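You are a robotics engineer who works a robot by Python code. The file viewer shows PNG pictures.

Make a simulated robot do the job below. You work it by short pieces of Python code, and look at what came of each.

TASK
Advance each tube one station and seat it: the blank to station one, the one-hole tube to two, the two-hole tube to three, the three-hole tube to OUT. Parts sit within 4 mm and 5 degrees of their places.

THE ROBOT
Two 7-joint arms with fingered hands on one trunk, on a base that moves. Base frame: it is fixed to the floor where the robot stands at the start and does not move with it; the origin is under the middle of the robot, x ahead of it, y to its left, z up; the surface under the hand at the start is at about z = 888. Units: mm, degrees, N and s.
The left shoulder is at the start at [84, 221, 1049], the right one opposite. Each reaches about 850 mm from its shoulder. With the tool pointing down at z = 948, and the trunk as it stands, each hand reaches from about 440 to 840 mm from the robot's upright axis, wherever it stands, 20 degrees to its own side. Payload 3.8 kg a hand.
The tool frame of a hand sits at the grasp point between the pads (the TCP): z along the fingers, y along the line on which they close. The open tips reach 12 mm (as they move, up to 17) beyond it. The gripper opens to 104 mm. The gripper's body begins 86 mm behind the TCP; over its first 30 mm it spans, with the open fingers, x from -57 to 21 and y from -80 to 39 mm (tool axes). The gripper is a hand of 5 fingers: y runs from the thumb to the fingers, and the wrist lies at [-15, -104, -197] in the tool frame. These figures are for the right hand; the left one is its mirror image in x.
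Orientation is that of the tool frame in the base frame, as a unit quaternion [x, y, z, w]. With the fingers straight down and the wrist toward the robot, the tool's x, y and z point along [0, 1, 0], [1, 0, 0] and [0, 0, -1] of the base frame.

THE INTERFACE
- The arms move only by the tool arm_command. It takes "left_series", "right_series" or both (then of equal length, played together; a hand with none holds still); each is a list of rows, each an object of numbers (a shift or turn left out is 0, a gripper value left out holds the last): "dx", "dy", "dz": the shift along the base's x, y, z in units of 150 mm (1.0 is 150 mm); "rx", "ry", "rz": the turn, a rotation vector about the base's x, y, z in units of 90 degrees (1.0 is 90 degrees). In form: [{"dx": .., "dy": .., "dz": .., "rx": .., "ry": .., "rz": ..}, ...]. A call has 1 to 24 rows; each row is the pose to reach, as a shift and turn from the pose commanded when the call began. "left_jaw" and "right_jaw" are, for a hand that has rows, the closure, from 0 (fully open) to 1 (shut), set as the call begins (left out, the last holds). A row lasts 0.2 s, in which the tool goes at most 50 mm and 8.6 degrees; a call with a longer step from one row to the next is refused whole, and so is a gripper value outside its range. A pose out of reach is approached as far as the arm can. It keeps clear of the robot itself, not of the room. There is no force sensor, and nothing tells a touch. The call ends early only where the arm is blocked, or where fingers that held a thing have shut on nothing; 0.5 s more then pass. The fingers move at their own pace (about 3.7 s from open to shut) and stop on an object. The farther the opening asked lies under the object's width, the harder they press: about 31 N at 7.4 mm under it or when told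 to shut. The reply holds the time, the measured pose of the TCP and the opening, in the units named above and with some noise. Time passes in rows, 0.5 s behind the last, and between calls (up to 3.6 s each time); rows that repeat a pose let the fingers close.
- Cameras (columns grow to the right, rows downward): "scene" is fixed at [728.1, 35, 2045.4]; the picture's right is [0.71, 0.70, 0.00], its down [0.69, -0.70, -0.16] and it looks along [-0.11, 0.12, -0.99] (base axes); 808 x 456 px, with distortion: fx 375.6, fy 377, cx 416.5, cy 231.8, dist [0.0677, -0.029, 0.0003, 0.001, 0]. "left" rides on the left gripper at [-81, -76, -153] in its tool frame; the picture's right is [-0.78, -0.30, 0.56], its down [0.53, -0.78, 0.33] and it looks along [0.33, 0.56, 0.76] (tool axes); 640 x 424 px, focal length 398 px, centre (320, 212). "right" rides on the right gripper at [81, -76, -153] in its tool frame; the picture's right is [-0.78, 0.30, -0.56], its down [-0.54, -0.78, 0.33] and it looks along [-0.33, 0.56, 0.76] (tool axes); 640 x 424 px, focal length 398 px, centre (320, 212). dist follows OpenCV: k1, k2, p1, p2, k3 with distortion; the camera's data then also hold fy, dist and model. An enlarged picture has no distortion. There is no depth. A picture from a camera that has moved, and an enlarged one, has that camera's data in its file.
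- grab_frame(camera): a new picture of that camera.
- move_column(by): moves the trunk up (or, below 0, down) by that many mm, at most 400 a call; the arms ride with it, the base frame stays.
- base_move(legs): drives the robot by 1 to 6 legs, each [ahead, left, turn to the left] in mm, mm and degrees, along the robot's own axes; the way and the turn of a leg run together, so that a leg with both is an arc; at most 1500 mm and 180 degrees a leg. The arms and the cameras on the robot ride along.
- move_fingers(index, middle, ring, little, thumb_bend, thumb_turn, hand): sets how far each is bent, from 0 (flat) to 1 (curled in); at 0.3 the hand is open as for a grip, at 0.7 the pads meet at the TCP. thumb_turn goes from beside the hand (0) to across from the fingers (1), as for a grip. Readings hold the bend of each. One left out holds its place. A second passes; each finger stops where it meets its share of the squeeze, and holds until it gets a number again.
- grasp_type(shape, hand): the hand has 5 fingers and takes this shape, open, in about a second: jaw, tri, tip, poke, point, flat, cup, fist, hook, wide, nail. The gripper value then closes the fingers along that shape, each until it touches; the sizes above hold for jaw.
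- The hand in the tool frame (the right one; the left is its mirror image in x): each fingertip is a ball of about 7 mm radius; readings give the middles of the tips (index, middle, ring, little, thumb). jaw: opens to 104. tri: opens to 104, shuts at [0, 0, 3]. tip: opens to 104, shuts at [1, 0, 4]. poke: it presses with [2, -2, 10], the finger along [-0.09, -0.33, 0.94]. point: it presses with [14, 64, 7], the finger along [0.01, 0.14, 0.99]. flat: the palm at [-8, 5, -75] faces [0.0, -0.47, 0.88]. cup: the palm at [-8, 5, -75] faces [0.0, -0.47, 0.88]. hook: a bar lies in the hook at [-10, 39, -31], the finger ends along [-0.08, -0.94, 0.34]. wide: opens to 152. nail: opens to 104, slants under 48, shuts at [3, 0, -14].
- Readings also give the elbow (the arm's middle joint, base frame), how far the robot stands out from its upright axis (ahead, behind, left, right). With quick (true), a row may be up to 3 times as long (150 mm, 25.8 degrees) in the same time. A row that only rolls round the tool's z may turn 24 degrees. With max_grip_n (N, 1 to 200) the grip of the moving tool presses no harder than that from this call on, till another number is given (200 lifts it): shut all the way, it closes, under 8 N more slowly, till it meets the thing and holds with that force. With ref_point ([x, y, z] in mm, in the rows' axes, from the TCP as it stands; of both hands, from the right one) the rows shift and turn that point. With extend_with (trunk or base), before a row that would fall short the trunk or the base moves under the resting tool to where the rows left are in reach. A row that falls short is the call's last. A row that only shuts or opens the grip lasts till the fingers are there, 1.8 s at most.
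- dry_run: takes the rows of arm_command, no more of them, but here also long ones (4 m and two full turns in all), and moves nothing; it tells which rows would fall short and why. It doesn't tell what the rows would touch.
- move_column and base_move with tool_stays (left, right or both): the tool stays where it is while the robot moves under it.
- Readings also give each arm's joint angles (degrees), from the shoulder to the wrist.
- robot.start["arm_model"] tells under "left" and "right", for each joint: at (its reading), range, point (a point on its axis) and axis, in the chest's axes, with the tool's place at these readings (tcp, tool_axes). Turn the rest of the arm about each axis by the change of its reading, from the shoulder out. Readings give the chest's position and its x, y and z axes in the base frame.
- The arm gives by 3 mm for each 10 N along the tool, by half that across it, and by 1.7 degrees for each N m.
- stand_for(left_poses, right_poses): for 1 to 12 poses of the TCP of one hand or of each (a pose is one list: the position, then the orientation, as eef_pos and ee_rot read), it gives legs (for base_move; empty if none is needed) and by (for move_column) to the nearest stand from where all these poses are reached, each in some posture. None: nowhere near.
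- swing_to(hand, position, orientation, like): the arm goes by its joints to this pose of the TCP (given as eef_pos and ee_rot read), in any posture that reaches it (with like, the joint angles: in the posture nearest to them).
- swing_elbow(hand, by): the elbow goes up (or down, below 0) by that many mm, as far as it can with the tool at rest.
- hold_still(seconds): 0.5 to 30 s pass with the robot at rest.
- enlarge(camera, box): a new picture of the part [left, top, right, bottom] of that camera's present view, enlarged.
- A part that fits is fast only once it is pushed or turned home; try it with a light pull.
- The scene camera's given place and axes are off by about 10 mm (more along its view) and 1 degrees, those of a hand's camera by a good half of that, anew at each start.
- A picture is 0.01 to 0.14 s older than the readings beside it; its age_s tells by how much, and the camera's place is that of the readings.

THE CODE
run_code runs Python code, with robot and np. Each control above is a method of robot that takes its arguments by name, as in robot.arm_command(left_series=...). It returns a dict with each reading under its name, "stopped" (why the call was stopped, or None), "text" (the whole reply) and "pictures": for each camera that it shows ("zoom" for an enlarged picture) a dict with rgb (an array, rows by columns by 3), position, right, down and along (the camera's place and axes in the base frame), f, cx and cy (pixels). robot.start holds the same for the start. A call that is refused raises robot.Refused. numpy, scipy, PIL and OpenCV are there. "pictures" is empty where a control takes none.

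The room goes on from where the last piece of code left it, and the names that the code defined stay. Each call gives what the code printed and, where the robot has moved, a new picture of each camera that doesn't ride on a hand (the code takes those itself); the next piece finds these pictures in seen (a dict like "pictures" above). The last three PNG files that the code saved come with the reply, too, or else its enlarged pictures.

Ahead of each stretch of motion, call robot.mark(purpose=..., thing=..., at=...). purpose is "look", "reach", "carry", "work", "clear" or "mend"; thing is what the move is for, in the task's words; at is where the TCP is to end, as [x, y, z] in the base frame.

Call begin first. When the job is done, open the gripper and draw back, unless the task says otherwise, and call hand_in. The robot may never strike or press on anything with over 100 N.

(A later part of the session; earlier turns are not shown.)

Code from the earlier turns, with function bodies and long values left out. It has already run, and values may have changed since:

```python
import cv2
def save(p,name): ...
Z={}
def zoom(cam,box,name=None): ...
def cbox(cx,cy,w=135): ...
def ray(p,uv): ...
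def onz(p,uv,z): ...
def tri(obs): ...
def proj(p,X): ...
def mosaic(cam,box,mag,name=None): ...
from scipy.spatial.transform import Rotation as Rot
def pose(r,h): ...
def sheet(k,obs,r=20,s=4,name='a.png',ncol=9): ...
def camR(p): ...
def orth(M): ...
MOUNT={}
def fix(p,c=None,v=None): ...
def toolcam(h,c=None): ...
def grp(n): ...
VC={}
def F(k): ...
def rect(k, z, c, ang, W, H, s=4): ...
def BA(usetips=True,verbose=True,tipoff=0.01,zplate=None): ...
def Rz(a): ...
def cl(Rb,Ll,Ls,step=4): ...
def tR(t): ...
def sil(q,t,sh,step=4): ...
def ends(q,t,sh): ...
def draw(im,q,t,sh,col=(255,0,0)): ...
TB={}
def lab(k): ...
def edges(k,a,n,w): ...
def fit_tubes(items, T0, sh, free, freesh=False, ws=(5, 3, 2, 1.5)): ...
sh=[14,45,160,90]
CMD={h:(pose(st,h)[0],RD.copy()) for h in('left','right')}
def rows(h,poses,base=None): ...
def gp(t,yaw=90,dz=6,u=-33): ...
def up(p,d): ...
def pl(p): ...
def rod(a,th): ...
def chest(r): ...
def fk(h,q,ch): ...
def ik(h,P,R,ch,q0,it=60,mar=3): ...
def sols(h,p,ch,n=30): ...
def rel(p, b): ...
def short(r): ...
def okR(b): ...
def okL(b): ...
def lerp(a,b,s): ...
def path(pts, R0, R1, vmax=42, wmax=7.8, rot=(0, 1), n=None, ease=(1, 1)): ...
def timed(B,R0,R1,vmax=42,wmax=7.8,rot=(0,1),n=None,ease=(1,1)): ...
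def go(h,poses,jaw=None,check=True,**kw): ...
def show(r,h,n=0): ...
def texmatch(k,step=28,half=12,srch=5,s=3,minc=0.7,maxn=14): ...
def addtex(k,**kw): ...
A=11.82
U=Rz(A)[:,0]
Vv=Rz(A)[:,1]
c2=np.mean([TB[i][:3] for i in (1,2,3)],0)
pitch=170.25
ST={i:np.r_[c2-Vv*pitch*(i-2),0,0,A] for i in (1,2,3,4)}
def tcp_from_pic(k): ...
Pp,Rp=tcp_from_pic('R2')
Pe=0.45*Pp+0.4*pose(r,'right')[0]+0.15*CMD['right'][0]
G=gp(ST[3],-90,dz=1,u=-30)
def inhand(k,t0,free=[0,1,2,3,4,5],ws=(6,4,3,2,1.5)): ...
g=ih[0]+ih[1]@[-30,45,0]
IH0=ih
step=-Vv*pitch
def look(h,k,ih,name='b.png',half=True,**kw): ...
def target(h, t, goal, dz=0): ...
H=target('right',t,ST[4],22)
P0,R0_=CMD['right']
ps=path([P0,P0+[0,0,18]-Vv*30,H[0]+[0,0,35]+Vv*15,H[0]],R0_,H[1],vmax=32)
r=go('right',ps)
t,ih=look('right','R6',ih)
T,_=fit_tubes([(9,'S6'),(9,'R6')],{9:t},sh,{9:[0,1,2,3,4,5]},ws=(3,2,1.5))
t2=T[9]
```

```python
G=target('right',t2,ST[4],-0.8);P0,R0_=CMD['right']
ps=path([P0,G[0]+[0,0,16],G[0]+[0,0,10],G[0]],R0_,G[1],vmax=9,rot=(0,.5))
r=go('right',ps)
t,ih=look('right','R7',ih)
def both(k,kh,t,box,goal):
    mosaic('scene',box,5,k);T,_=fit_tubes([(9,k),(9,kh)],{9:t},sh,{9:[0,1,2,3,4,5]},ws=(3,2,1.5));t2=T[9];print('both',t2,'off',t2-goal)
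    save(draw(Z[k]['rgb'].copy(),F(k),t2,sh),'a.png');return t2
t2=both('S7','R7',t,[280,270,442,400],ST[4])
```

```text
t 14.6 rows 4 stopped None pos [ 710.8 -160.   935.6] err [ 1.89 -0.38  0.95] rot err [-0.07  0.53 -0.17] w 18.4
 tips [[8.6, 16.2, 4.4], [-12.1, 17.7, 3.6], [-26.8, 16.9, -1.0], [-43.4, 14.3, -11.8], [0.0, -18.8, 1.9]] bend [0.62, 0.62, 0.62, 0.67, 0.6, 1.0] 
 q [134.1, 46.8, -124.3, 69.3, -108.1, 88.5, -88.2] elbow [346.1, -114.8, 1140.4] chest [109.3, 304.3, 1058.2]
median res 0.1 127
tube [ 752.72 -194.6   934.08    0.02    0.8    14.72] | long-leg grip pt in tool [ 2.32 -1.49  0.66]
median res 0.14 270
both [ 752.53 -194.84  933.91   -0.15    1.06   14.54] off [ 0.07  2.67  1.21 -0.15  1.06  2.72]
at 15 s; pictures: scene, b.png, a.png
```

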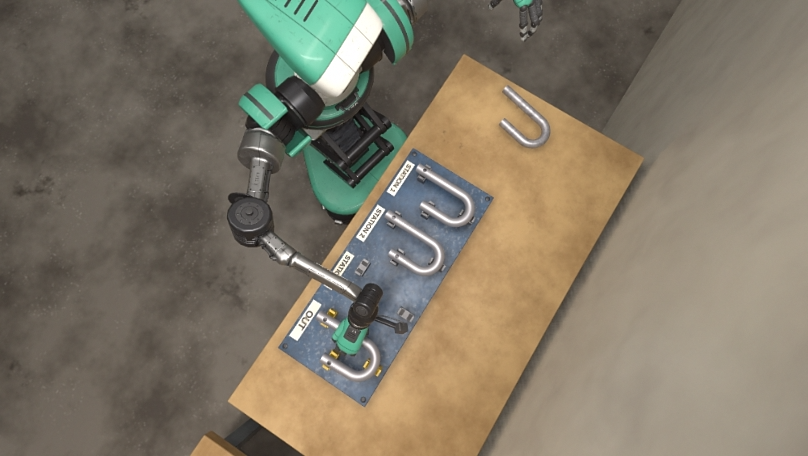

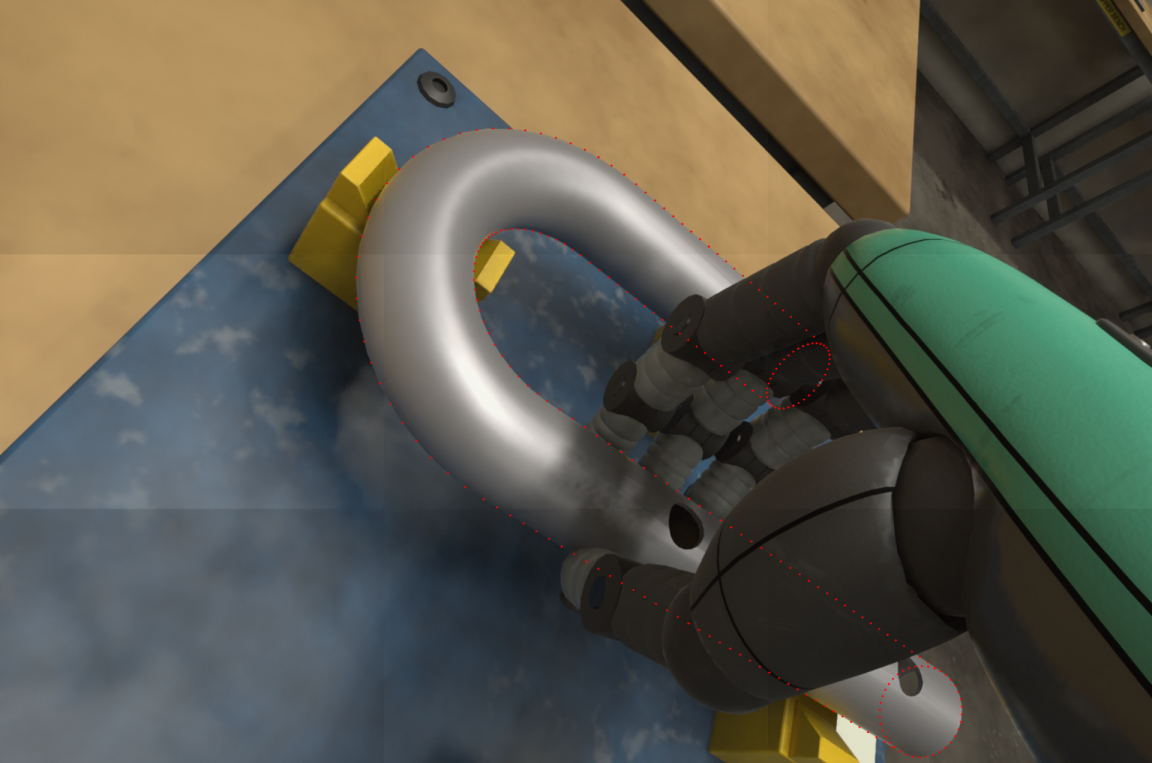

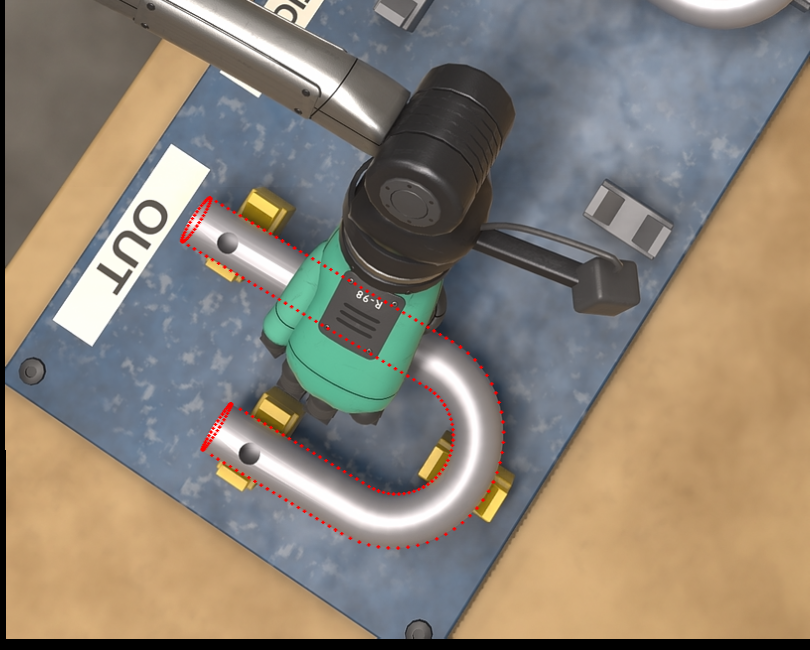

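```python
tt=t2.copy();tt[3:5]=0
G=target('right',tt,ST[4],-0.8)
r=go('right',[lerp(CMD['right'],G,.6),G])
t,ih=look('right','R8',ih)
t2=both('S8','R8',t,[280,270,442,400],ST[4])
```

```text
t 15.5 rows 2 stopped None pos [ 711.7 -161.2  934.2] err [ 1.14 -0.94  1.56] rot err [0.22 0.02 0.02] w 18.5
 tips [[8.6, 16.2, 4.4], [-12.1, 17.7, 3.6], [-26.8, 16.9, -1.0], [-43.4, 14.3, -11.8], [0.0, -18.8, 1.9]] bend [0.62, 0.62, 0.62, 0.67, 0.6, 1.0] 
 q [133.3, 45.8, -124.1, 67.6, -107.6, 89.3, -86.3] elbow [349.0, -110.5, 1137.4] chest [109.1, 304.4, 1058.2]
median res 0.09 129
tube [ 751.57 -194.9   933.05   -0.5     0.06   12.63] | long-leg grip pt in tool [ 2.29 -1.49  0.65]
median res 0.25 267
both [ 751.99 -197.    930.72   -1.41    0.03   12.63] off [-0.46  0.51 -1.99 -1.41  0.03  0.81]
at 16 s; pictures: scene, b.png, a.png
```

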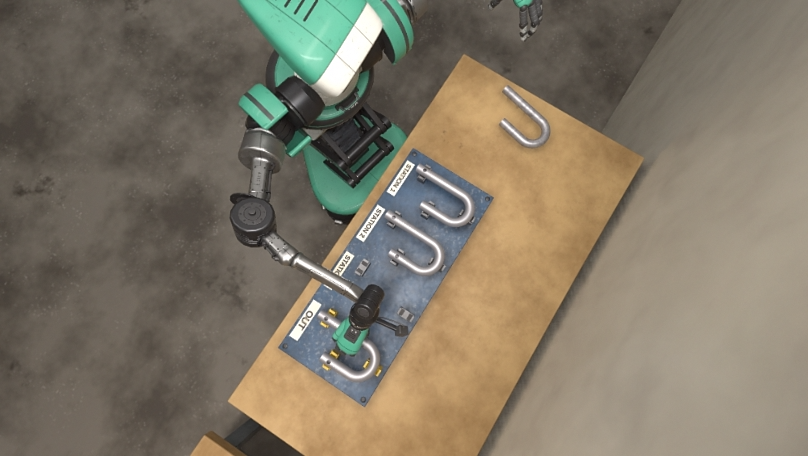

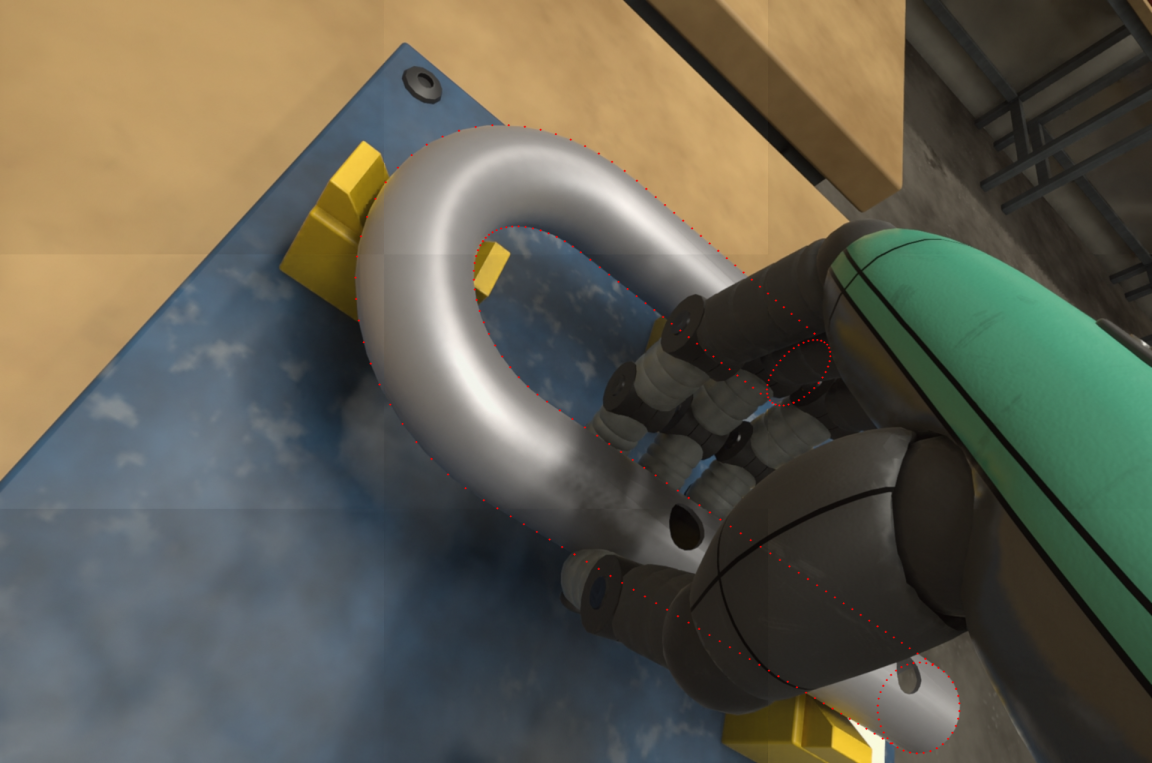

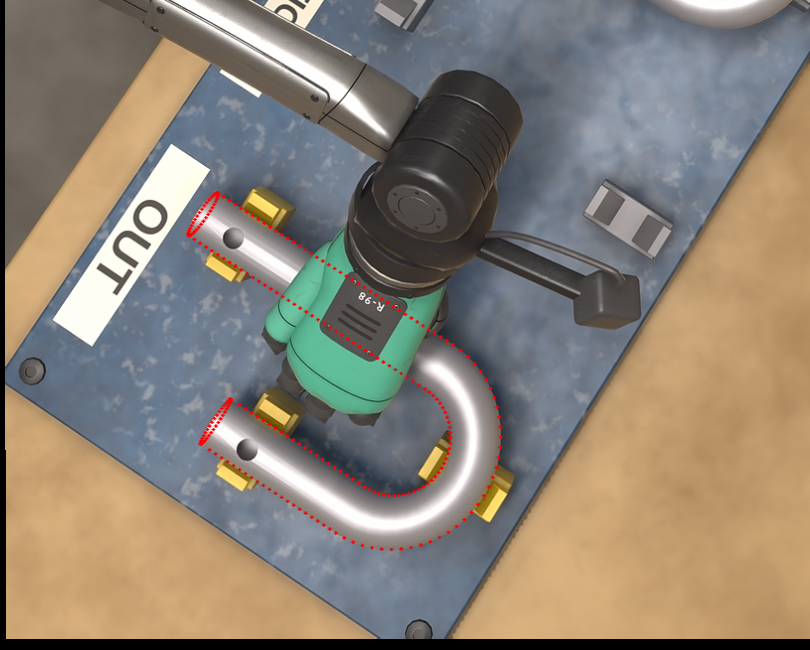

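```python
robot.mark(purpose='clear',thing='the three-hole tube',at=[float(a) for a in CMD['right'][0]])
r=go('right',[CMD['right']],jaw=0.5,check=False)
t,_=look('right','R9',ih,name='c.png');print('off',t-ST[4])
assert r['right_gripper_width']>45 and np.abs(t-ST[4]).max()<3.5
def arch(P0,P1,h0,h1,top):
    from scipy.special import comb
    a=P0+[0,0,h0];b=P1+[0,0,h1];zt=max(a[2],b[2])+top/0.75
    pts=np.array([a,[a[0],a[1],zt],[b[0],b[1],zt],b]);s=np.linspace(0,1,300)
    B=sum(comb(3,i)*(s**i*(1-s)**(3-i))[:,None]*pts[i] for i in range(4))
    return np.vstack(([P0] if h0 else [])+[B]+([P1] if h1 else []))
BIAS=np.array([-0.3,-1.0,0.9])
G=gp(ST[2],-90,dz=1.5,u=-31);G=(G[0]-BIAS,G[1])
robot.mark(purpose='reach',thing='the two-hole tube',at=[float(a) for a in G[0]+BIAS])
ps=timed(arch(CMD['right'][0],G[0],32,36,38),CMD['right'][1],G[1],vmax=45,rot=(.1,.8),ease=(1.2,1.4))
print(np.array([p[0] for p in ps]).round(0))
r=go('right',ps)
t,ih=look('right','R10',IH0,free=[0,1,2,5])
mosaic('scene',[280,270,442,400],5,'S10');T,_=fit_tubes([(9,'S10')],{9:ST[4]},sh,{9:[0,1,5]},ws=(3,2,1.5));print('OUT off',T[9]-ST[4]);save(draw(Z['S10']['rgb'].copy(),F('S10'),ST[4],sh),'a.png')
```

```text
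t 17.1 rows 1 stopped None pos [ 710.5 -162.   933.5] err [-0.06 -1.74  0.86] rot err [0.11 0.   0.02] w 50.9
 tips [[6.7, 32.6, 3.7], [-11.8, 33.2, 3.8], [-28.1, 33.3, 1.0], [-43.0, 35.5, -11.7], [-0.2, -33.9, 2.3]] bend [0.5, 0.5, 0.5, 0.5, 0.5, 1.0] 
 q [133.3, 46.0, -124.1, 67.8, -107.8, 89.2, -86.2] elbow [349.3, -111.8, 1138.2] chest [108.8, 304.5, 1058.2]
median res 0.08 132
tube [ 752.98 -197.15  932.34    0.03   -0.05   12.46] | long-leg grip pt in tool [ 3.67 -1.66  0.29]
off [ 0.53  0.36 -0.37  0.03 -0.05  0.64]
[[ 711. -160.  944.]
 [ 710. -159.  970.]
 [ 704. -127.  991.]
 [ 695.  -85. 1000.]
 [ 687.  -41. 1005.]
 [ 678.    2. 1007.]
 [ 669.   46. 1006.]
 [ 660.   89. 1003.]
 [ 652.  133.  995.]
 [ 645.  167.  982.]
 [ 643.  174.  957.]
 [ 643.  174.  940.]
 [ 643.  174.  933.]]
t 20.2 rows 13 stopped None pos [642.9 172.  935.2] err [-0.54 -2.46  1.89] rot err [0.22 0.14 0.11] w 50.8
 tips [[6.7, 32.6, 3.7], [-11.8, 33.2, 3.8], [-28.1, 33.3, 1.0], [-43.0, 35.5, -11.7], [-0.2, -33.9, 2.3]] bend [0.5, 0.5, 0.5, 0.5, 0.5, 1.0] 
 q [137.1, 16.9, -119.3, 83.1, -83.5, 102.7, -47.5] elbow [396.1, 22.2, 1187.9] chest [108.9, 304.1, 1060.7]
median res 0.08 136
tube [682.75 136.41 932.76   0.1   -0.2   11.75] | long-leg grip pt in tool [ 1.99 -0.45  1.88]
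median res 0.03 186
OUT off [0.29 0.37 0.   0.   0.   0.53]
at 20 s; pictures: scene, c.png, b.png, a.png
```

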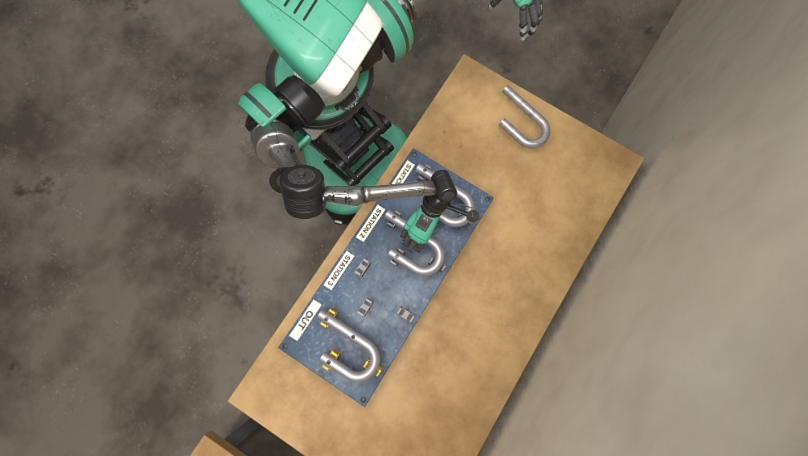

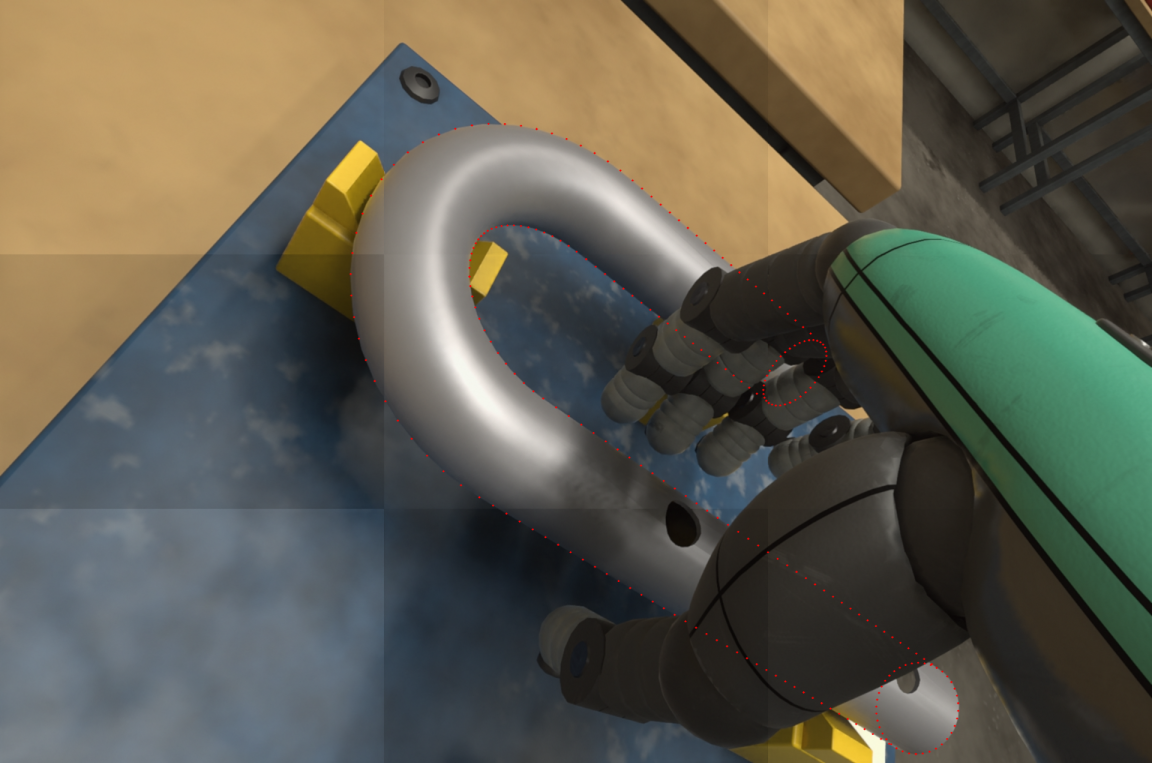

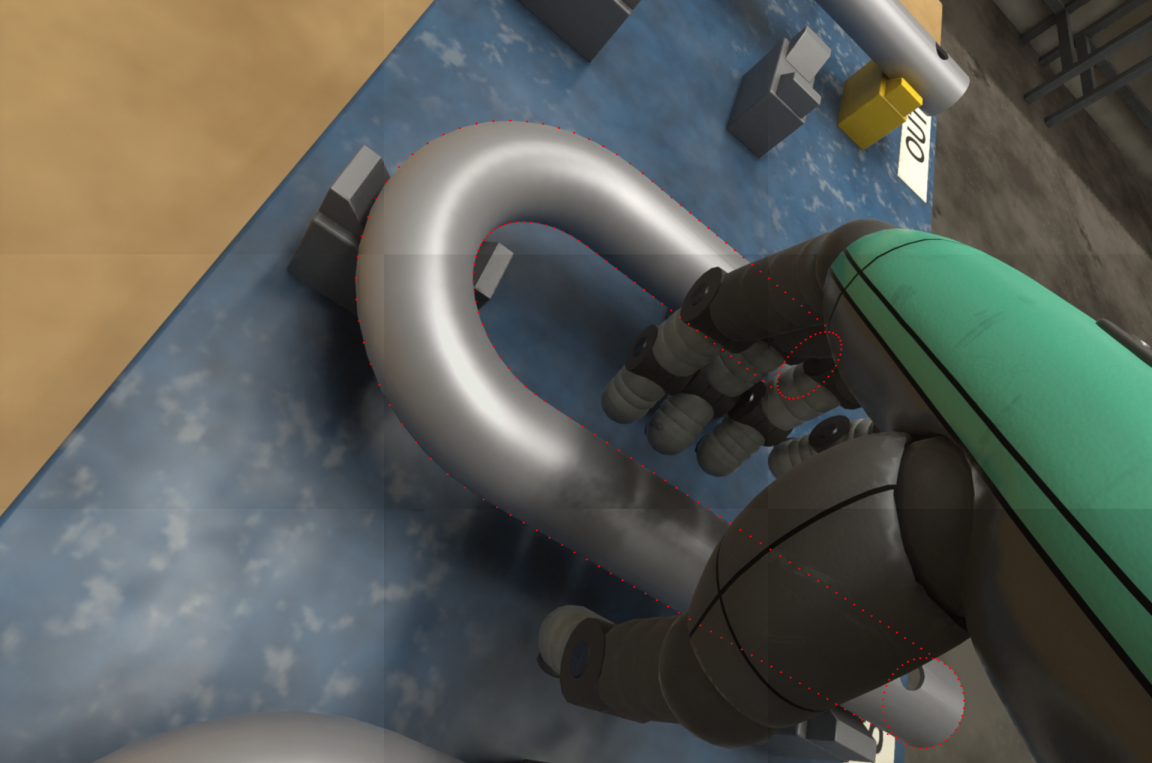

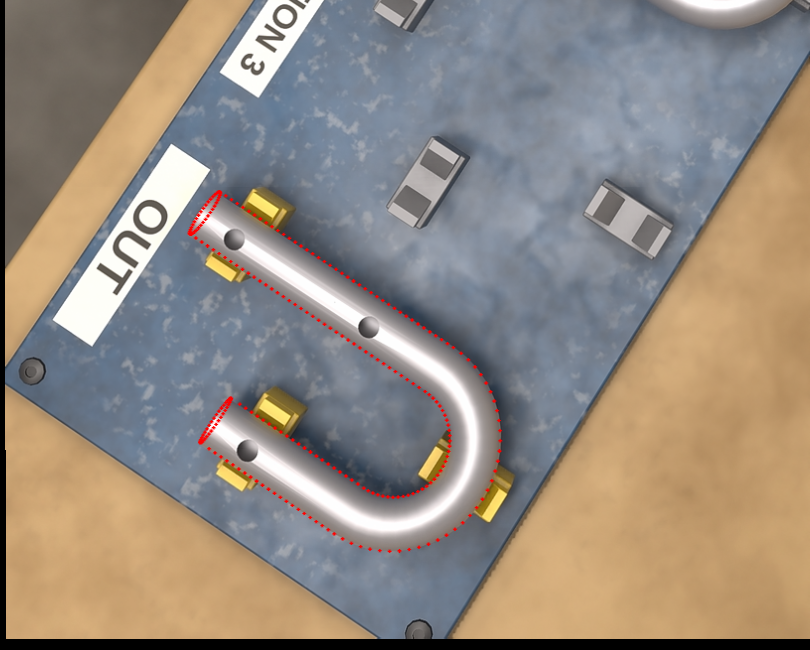

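```python
r=go('right',[CMD['right']],jaw=1.0,check=False)
t,ih=look('right','R11',ih,name='c.png')
assert 16<r['right_gripper_width']<29 and np.abs(t-ST[2]).max()<3
def sagged(t,roll,pitch,yaw):
    g=t[:3]+tR(t)@[-32,45,0];n=t.copy();n[3:]+=[roll,pitch,yaw];n[:3]=g-tR(n)@[-32,45,0];return n
def rel_ih(k,t):
    P,R=tcp_from_pic(k);return R.T@(t[:3]-P),R.T@tR(t)
ts=sagged(t,3.6,-1.2,-2.0);ihs=rel_ih('R11',ts)
H=target('right',ts,ST[3],24)
robot.mark(purpose='carry',thing='the two-hole tube',at=[float(a) for a in H[0]-[0,0,24]])
ps=timed(arch(CMD['right'][0],H[0],26,4,26),CMD['right'][1],H[1],vmax=32,rot=(.08,.7),ease=(1.4,1))
r=go('right',ps)
t,ih=look('right','R12',ihs)
def scn(k,t,box,goal):
    mosaic('scene',box,5,k);T,_=fit_tubes([(9,k)],{9:t},sh,{9:[0,1,5]},ws=(4,3,2,1.5));t2=T[9];print('scene',t2,'off',t2-goal)
    save(draw(Z[k]['rgb'].copy(),F(k),t2,sh),'a.png');return t2
t2=scn('S12',t,[310,220,470,350],ST[3])
```

```text
t 22.2 rows 1 stopped None pos [642.5 172.  935.4] err [-0.94 -2.46  2.09] rot err [0.22 0.14 0.24] w 17.5
 tips [[8.6, 18.1, 3.9], [-9.9, 16.9, 3.8], [-27.4, 17.7, 1.2], [-42.4, 12.9, -12.4], [0.2, -18.6, 3.4]] bend [0.62, 0.61, 0.62, 0.67, 0.61, 1.0] 
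 q [137.1, 17.0, -119.3, 83.2, -83.5, 102.7, -47.7] elbow [396.1, 22.2, 1187.9] chest [108.8, 303.8, 1060.7]
median res 0.07 131
tube [683.76 135.46 932.23   0.1    0.25  11.6 ] | long-leg grip pt in tool [ 3.2  -1.45  1.94]
t 24.7 rows 10 stopped None pos [677.1   7.  958.3] err [ 0.04 -1.03  0.83] rot err [0.4  0.33 0.11] w 17.1
 tips [[8.7, 18.0, 5.1], [-10.7, 17.2, 3.9], [-27.1, 16.9, 0.6], [-42.4, 12.9, -12.4], [2.5, -17.2, 3.3]] bend [0.61, 0.62, 0.63, 0.67, 0.61, 1.0] 
 q [142.0, 33.9, -127.2, 83.7, -94.7, 98.1, -67.0] elbow [365.5, -59.9, 1186.9] chest [110.4, 302.9, 1058.8]
median res 0.06 124
tube [717.59 -29.82 950.21   2.66   2.    10.43] | long-leg grip pt in tool [ 4.01 -0.81  3.14]
median res 0.22 149
scene [718.18 -30.22 950.21   2.66   2.    10.55] off [ 0.6   0.65 17.5   2.66  2.   -1.27]
at 25 s; pictures: scene, c.png, b.png, a.png
```

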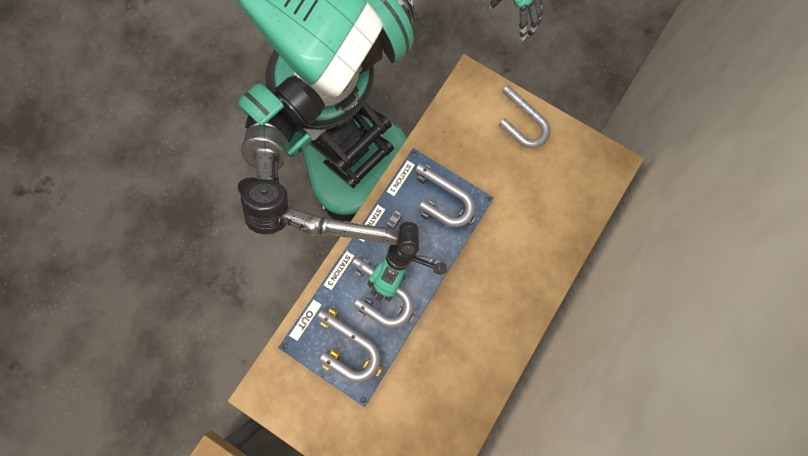

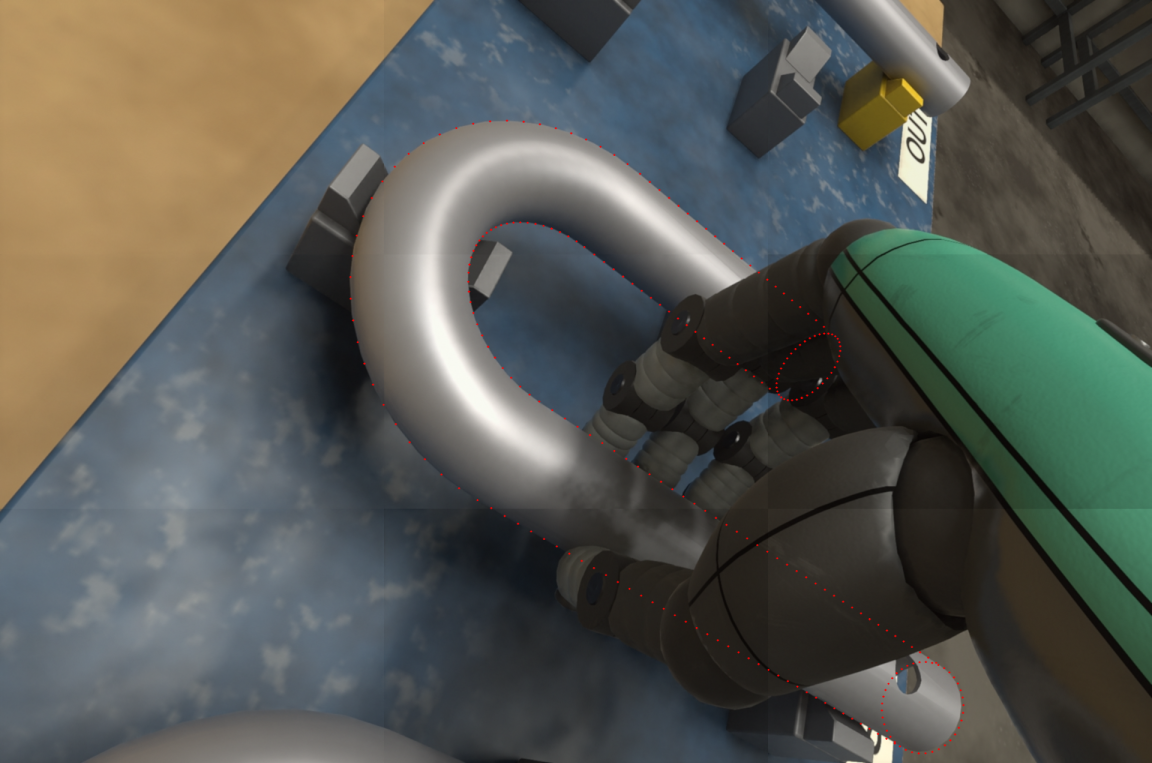

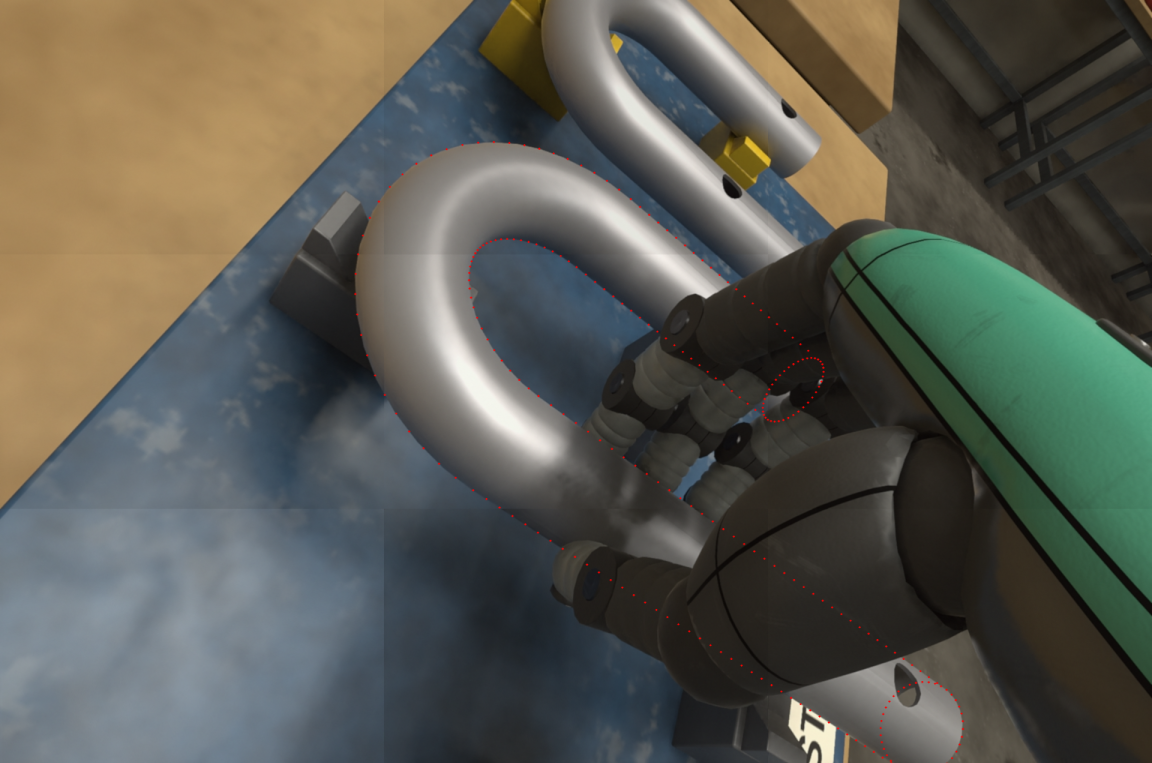

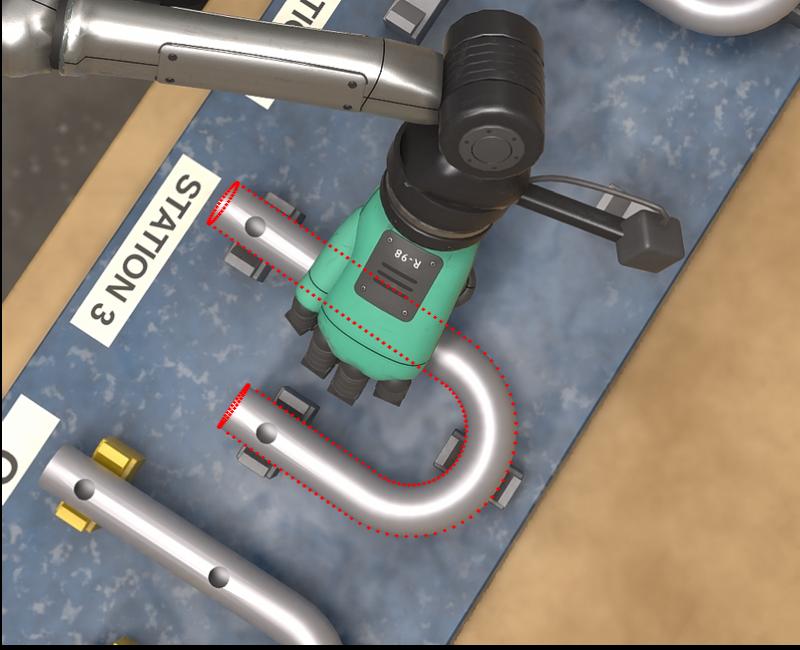

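```python
goal=sagged(ST[3],0,0,-0.7)
G=target('right',t2,goal,-1.3);P0,R0_=CMD['right'];print(G[0]-P0)
ps=path([P0,G[0]+[0,0,16],G[0]+[0,0,10],G[0]],R0_,G[1],vmax=9,rot=(0,.5))
r=go('right',ps)
t,ih=look('right','R13',ih)
t2=scn('S13',t,[310,220,470,350],ST[3])
```

```text
[ -1.71  -1.37 -22.07]
t 25.9 rows 4 stopped None pos [675.5   5.7 937.9] err [ 0.15 -0.96  2.5 ] rot err [ 0.3   0.22 -0.05] w 17.4
 tips [[8.8, 17.5, 4.3], [-10.7, 17.2, 3.9], [-27.1, 16.9, 0.6], [-42.4, 12.9, -12.4], [0.9, -18.7, 2.7]] bend [0.62, 0.62, 0.63, 0.67, 0.6, 1.0] 
 q [141.2, 34.7, -128.8, 88.2, -98.4, 96.3, -62.0] elbow [363.2, -63.3, 1181.9] chest [109.9, 303.1, 1058.9]
median res 0.04 123
tube [718.47 -28.37 932.08  -0.51   0.76  13.31] | long-leg grip pt in tool [ 3.34 -1.56  3.36]
median res 0.26 143
scene [717.83 -29.57 932.08  -0.51   0.76  13.25] off [ 0.26  1.3  -0.62 -0.51  0.76  1.43]
at 26 s; pictures: scene, b.png, a.png
```

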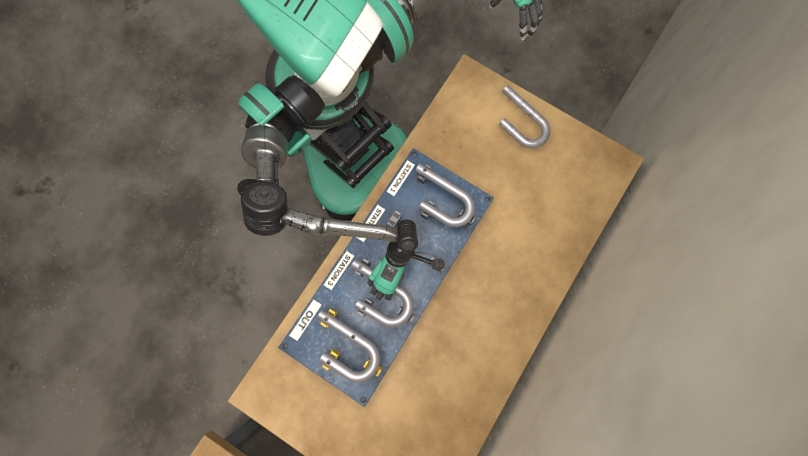

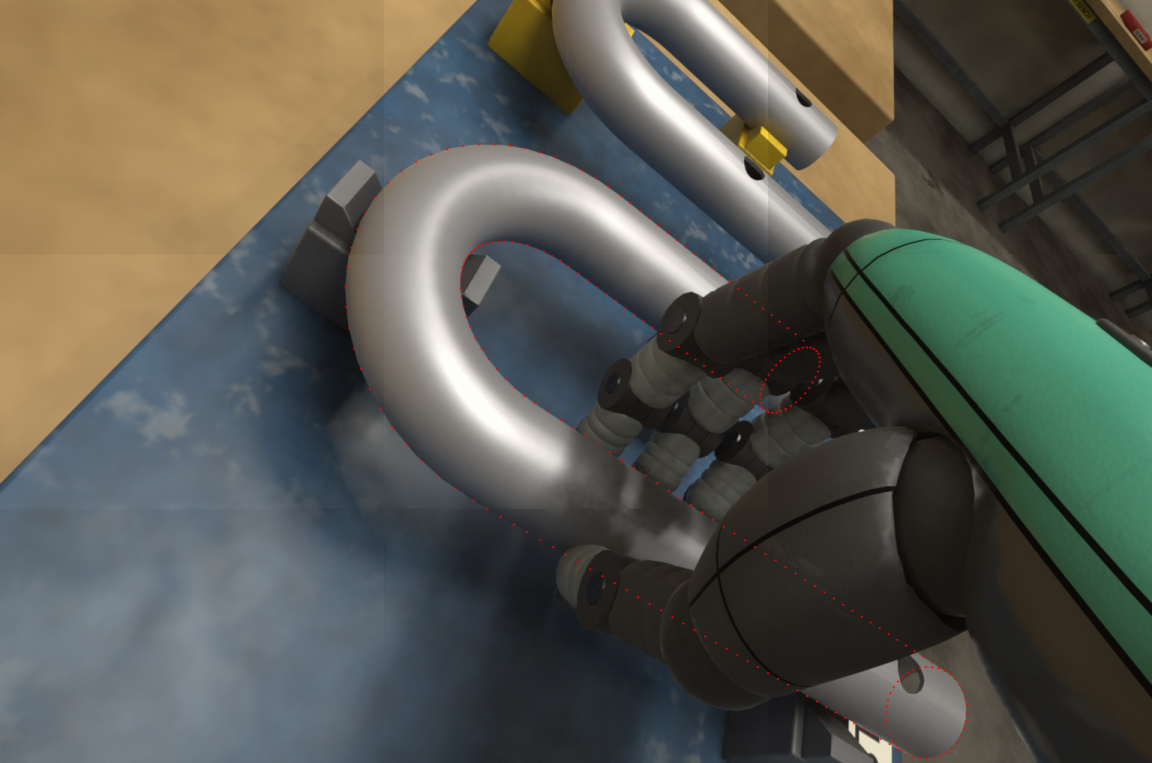

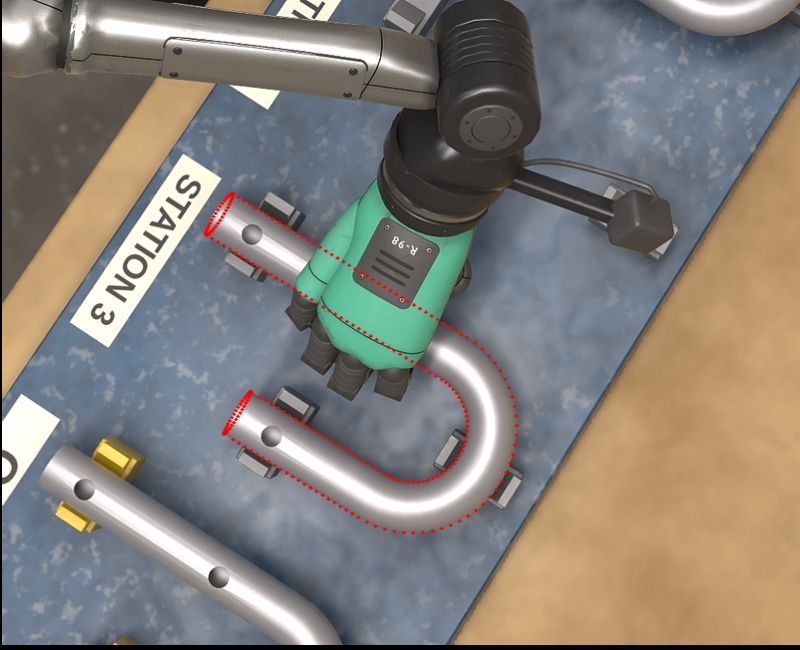

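```python
robot.mark(purpose='clear',thing='the two-hole tube',at=[float(a) for a in CMD['right'][0]])
r=go('right',[CMD['right']],jaw=0.5,check=False)
t,_=look('right','R14',ih,name='c.png');print('off',t-ST[3])
assert r['right_gripper_width']>45 and np.abs(t-ST[3]).max()<3
BIAS=np.array([-0.8,-1.6,1.5])
G=gp(ST[1],-90,dz=0,u=-31);G=(G[0]-BIAS,G[1])
robot.mark(purpose='reach',thing='the one-hole tube',at=[float(a) for a in G[0]+BIAS])
ps=timed(arch(CMD['right'][0],G[0],32,38,38),CMD['right'][1],G[1],vmax=45,rot=(.1,.8),ease=(1.2,1.4))
r=go('right',ps)
t,ih=look('right','R15',IH0,free=[0,1,2,5])
t2=scn('S15',ST[3],[310,220,470,350],ST[3])
```

```text
t 27.4 rows 1 stopped None pos [674.4   4.5 936.9] err [-0.95 -2.16  1.5 ] rot err [-0.05  0.18  0.07] w 51.6
 tips [[6.8, 32.8, 3.7], [-11.0, 32.7, 3.7], [-26.9, 33.8, -0.6], [-43.2, 35.8, -12.0], [-0.1, -33.4, 3.0]] bend [0.5, 0.5, 0.5, 0.5, 0.5, 1.0] 
 q [141.2, 34.8, -128.9, 88.4, -98.5, 96.3, -62.0] elbow [361.7, -64.5, 1185.6] chest [110.0, 303.0, 1058.8]
median res 0.06 129
tube [718.51 -28.66 933.1   -0.09   0.06  12.54] | long-leg grip pt in tool [ 4.6  -2.1   3.47]
off [ 0.93  2.21  0.4  -0.09  0.06  0.72]
t 30.4 rows 13 stopped None pos [609.4 340.3 933.9] err [ 0.33 -1.4   2.69] rot err [0.09 0.24 0.24] w 51.4
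 tips [[6.8, 32.8, 3.7], [-11.0, 32.7, 3.7], [-26.9, 33.8, -0.6], [-42.0, 34.7, -11.9], [-0.1, -33.4, 3.0]] bend [0.5, 0.5, 0.5, 0.5, 0.5, 1.0] 
 q [126.3, -7.7, -104.8, 62.0, -85.8, 114.8, -40.3] elbow [415.6, 148.8, 1145.4] chest [110.1, 303.4, 1058.9]
median res 0.08 138
tube [647.9  301.75 932.42  -0.07   0.03  11.69] | long-leg grip pt in tool [-0.03  0.46  0.1 ]
median res 0.31 174
scene [717.9  -29.81 932.71   0.     0.    12.54] off [0.32 1.06 0.   0.   0.   0.72]
at 30 s; pictures: scene, c.png, b.png, a.png
```

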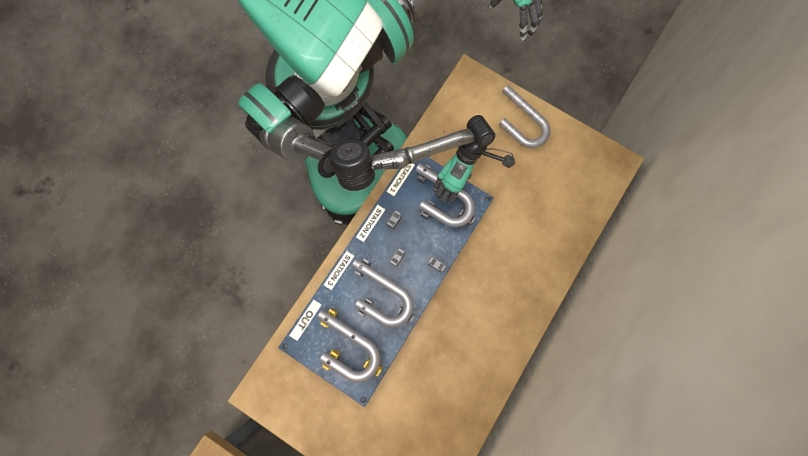

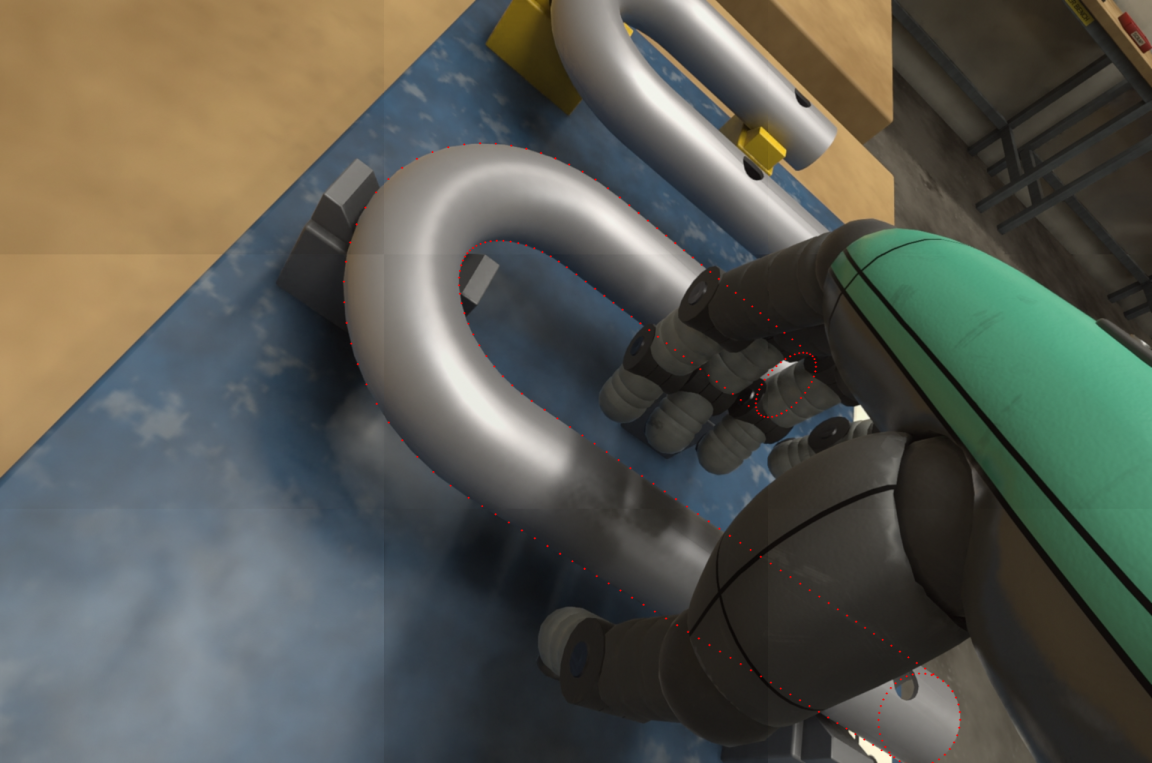

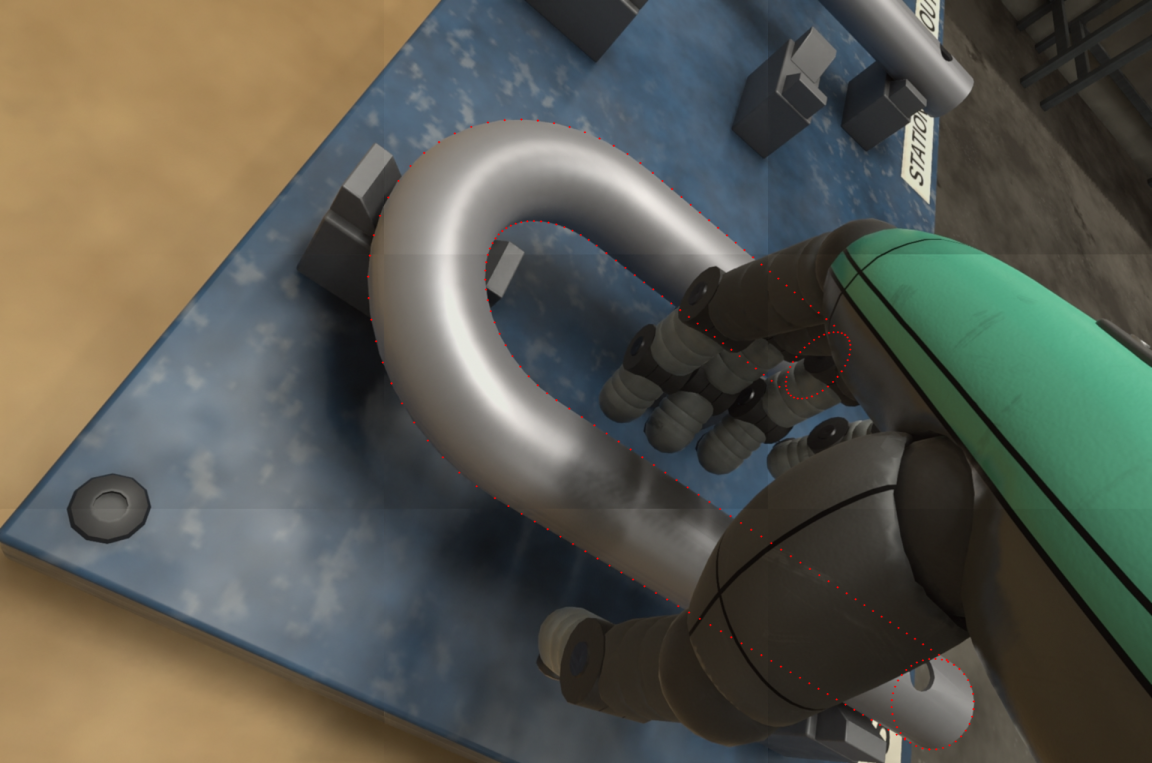

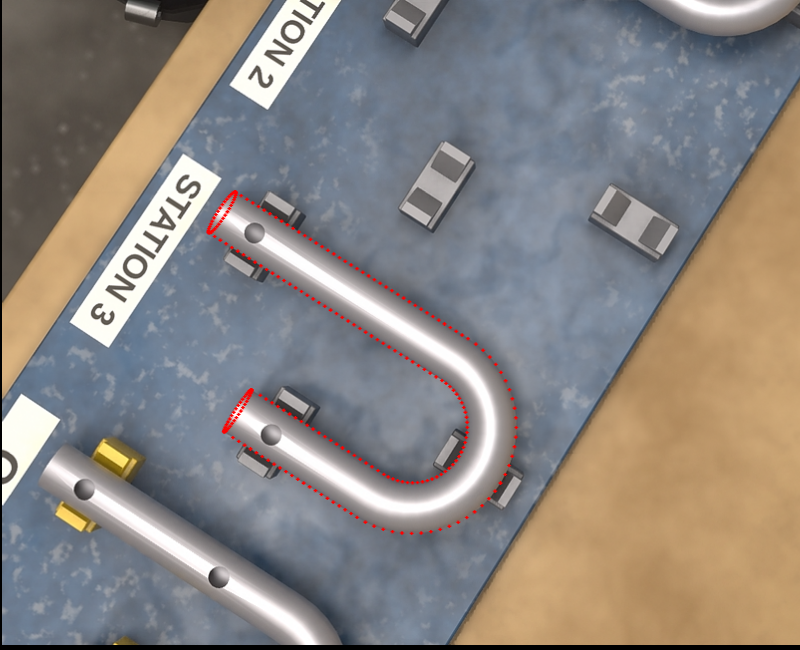

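```python
r=go('right',[CMD['right']],jaw=1.0,check=False)
t,ih=look('right','R16',ih,name='c.png')
assert 15<r['right_gripper_width']<29 and np.abs(t-ST[1]).max()<3
ts=sagged(t,4,-0.5,-1.2);ihs=rel_ih('R16',ts)
H=target('right',ts,ST[2],26)
robot.mark(purpose='carry',thing='the one-hole tube',at=[float(a) for a in H[0]-[0,0,26]])
ps=timed(arch(CMD['right'][0],H[0],28,4,26),CMD['right'][1],H[1],vmax=32,rot=(.08,.7),ease=(1.4,1))
r=go('right',ps)
t,ih=look('right','R17',ihs)
t2=scn('S17',t,[340,170,500,300],ST[2])
```

```text
t 32.5 rows 1 stopped None pos [611.  339.5 933. ] err [ 1.93 -2.2   1.79] rot err [-0.04  0.34  0.47] w 17.1
 tips [[0.4, 15.9, 3.7], [-11.0, 16.8, 3.8], [-27.5, 18.2, 0.2], [-43.5, 11.8, -12.2], [-0.3, -18.9, 3.4]] bend [0.62, 0.62, 0.63, 0.68, 0.6, 1.0] 
 q [126.4, -7.7, -104.9, 62.2, -86.0, 114.7, -40.6] elbow [416.2, 149.4, 1145.0] chest [110.4, 302.9, 1058.9]
median res 0.08 137
tube [648.15 302.57 932.79   0.18   0.19  11.5 ] | long-leg grip pt in tool [-0.17 -1.86 -0.89]
t 34.9 rows 10 stopped None pos [645.9 172.2 958.1] err [ 2.51 -2.38  1.31] rot err [ 0.28  0.09 -0.23] w 15.9
 tips [[4.9, 16.5, 4.4], [-11.0, 16.8, 3.8], [-26.9, 17.3, -0.4], [-41.9, 9.7, -11.7], [0.5, -19.3, 1.7]] bend [0.62, 0.62, 0.63, 0.69, 0.6, 1.0] 
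 q [140.8, 13.7, -122.0, 81.4, -82.4, 104.1, -50.4] elbow [392.3, 38.9, 1205.0] chest [108.7, 302.9, 1059.3]
median res 0.07 128
tube [685.27 135.29 959.41  -1.12  -1.69  11.15] | long-leg grip pt in tool [ 1.66 -1.25 -0.14]
median res 0.1 142
scene [684.42 135.23 959.41  -1.12  -1.69  11.1 ] off [ 1.72 -0.54 26.71 -1.12 -1.69 -0.72]
at 35 s; pictures: scene, c.png, b.png, a.png
```

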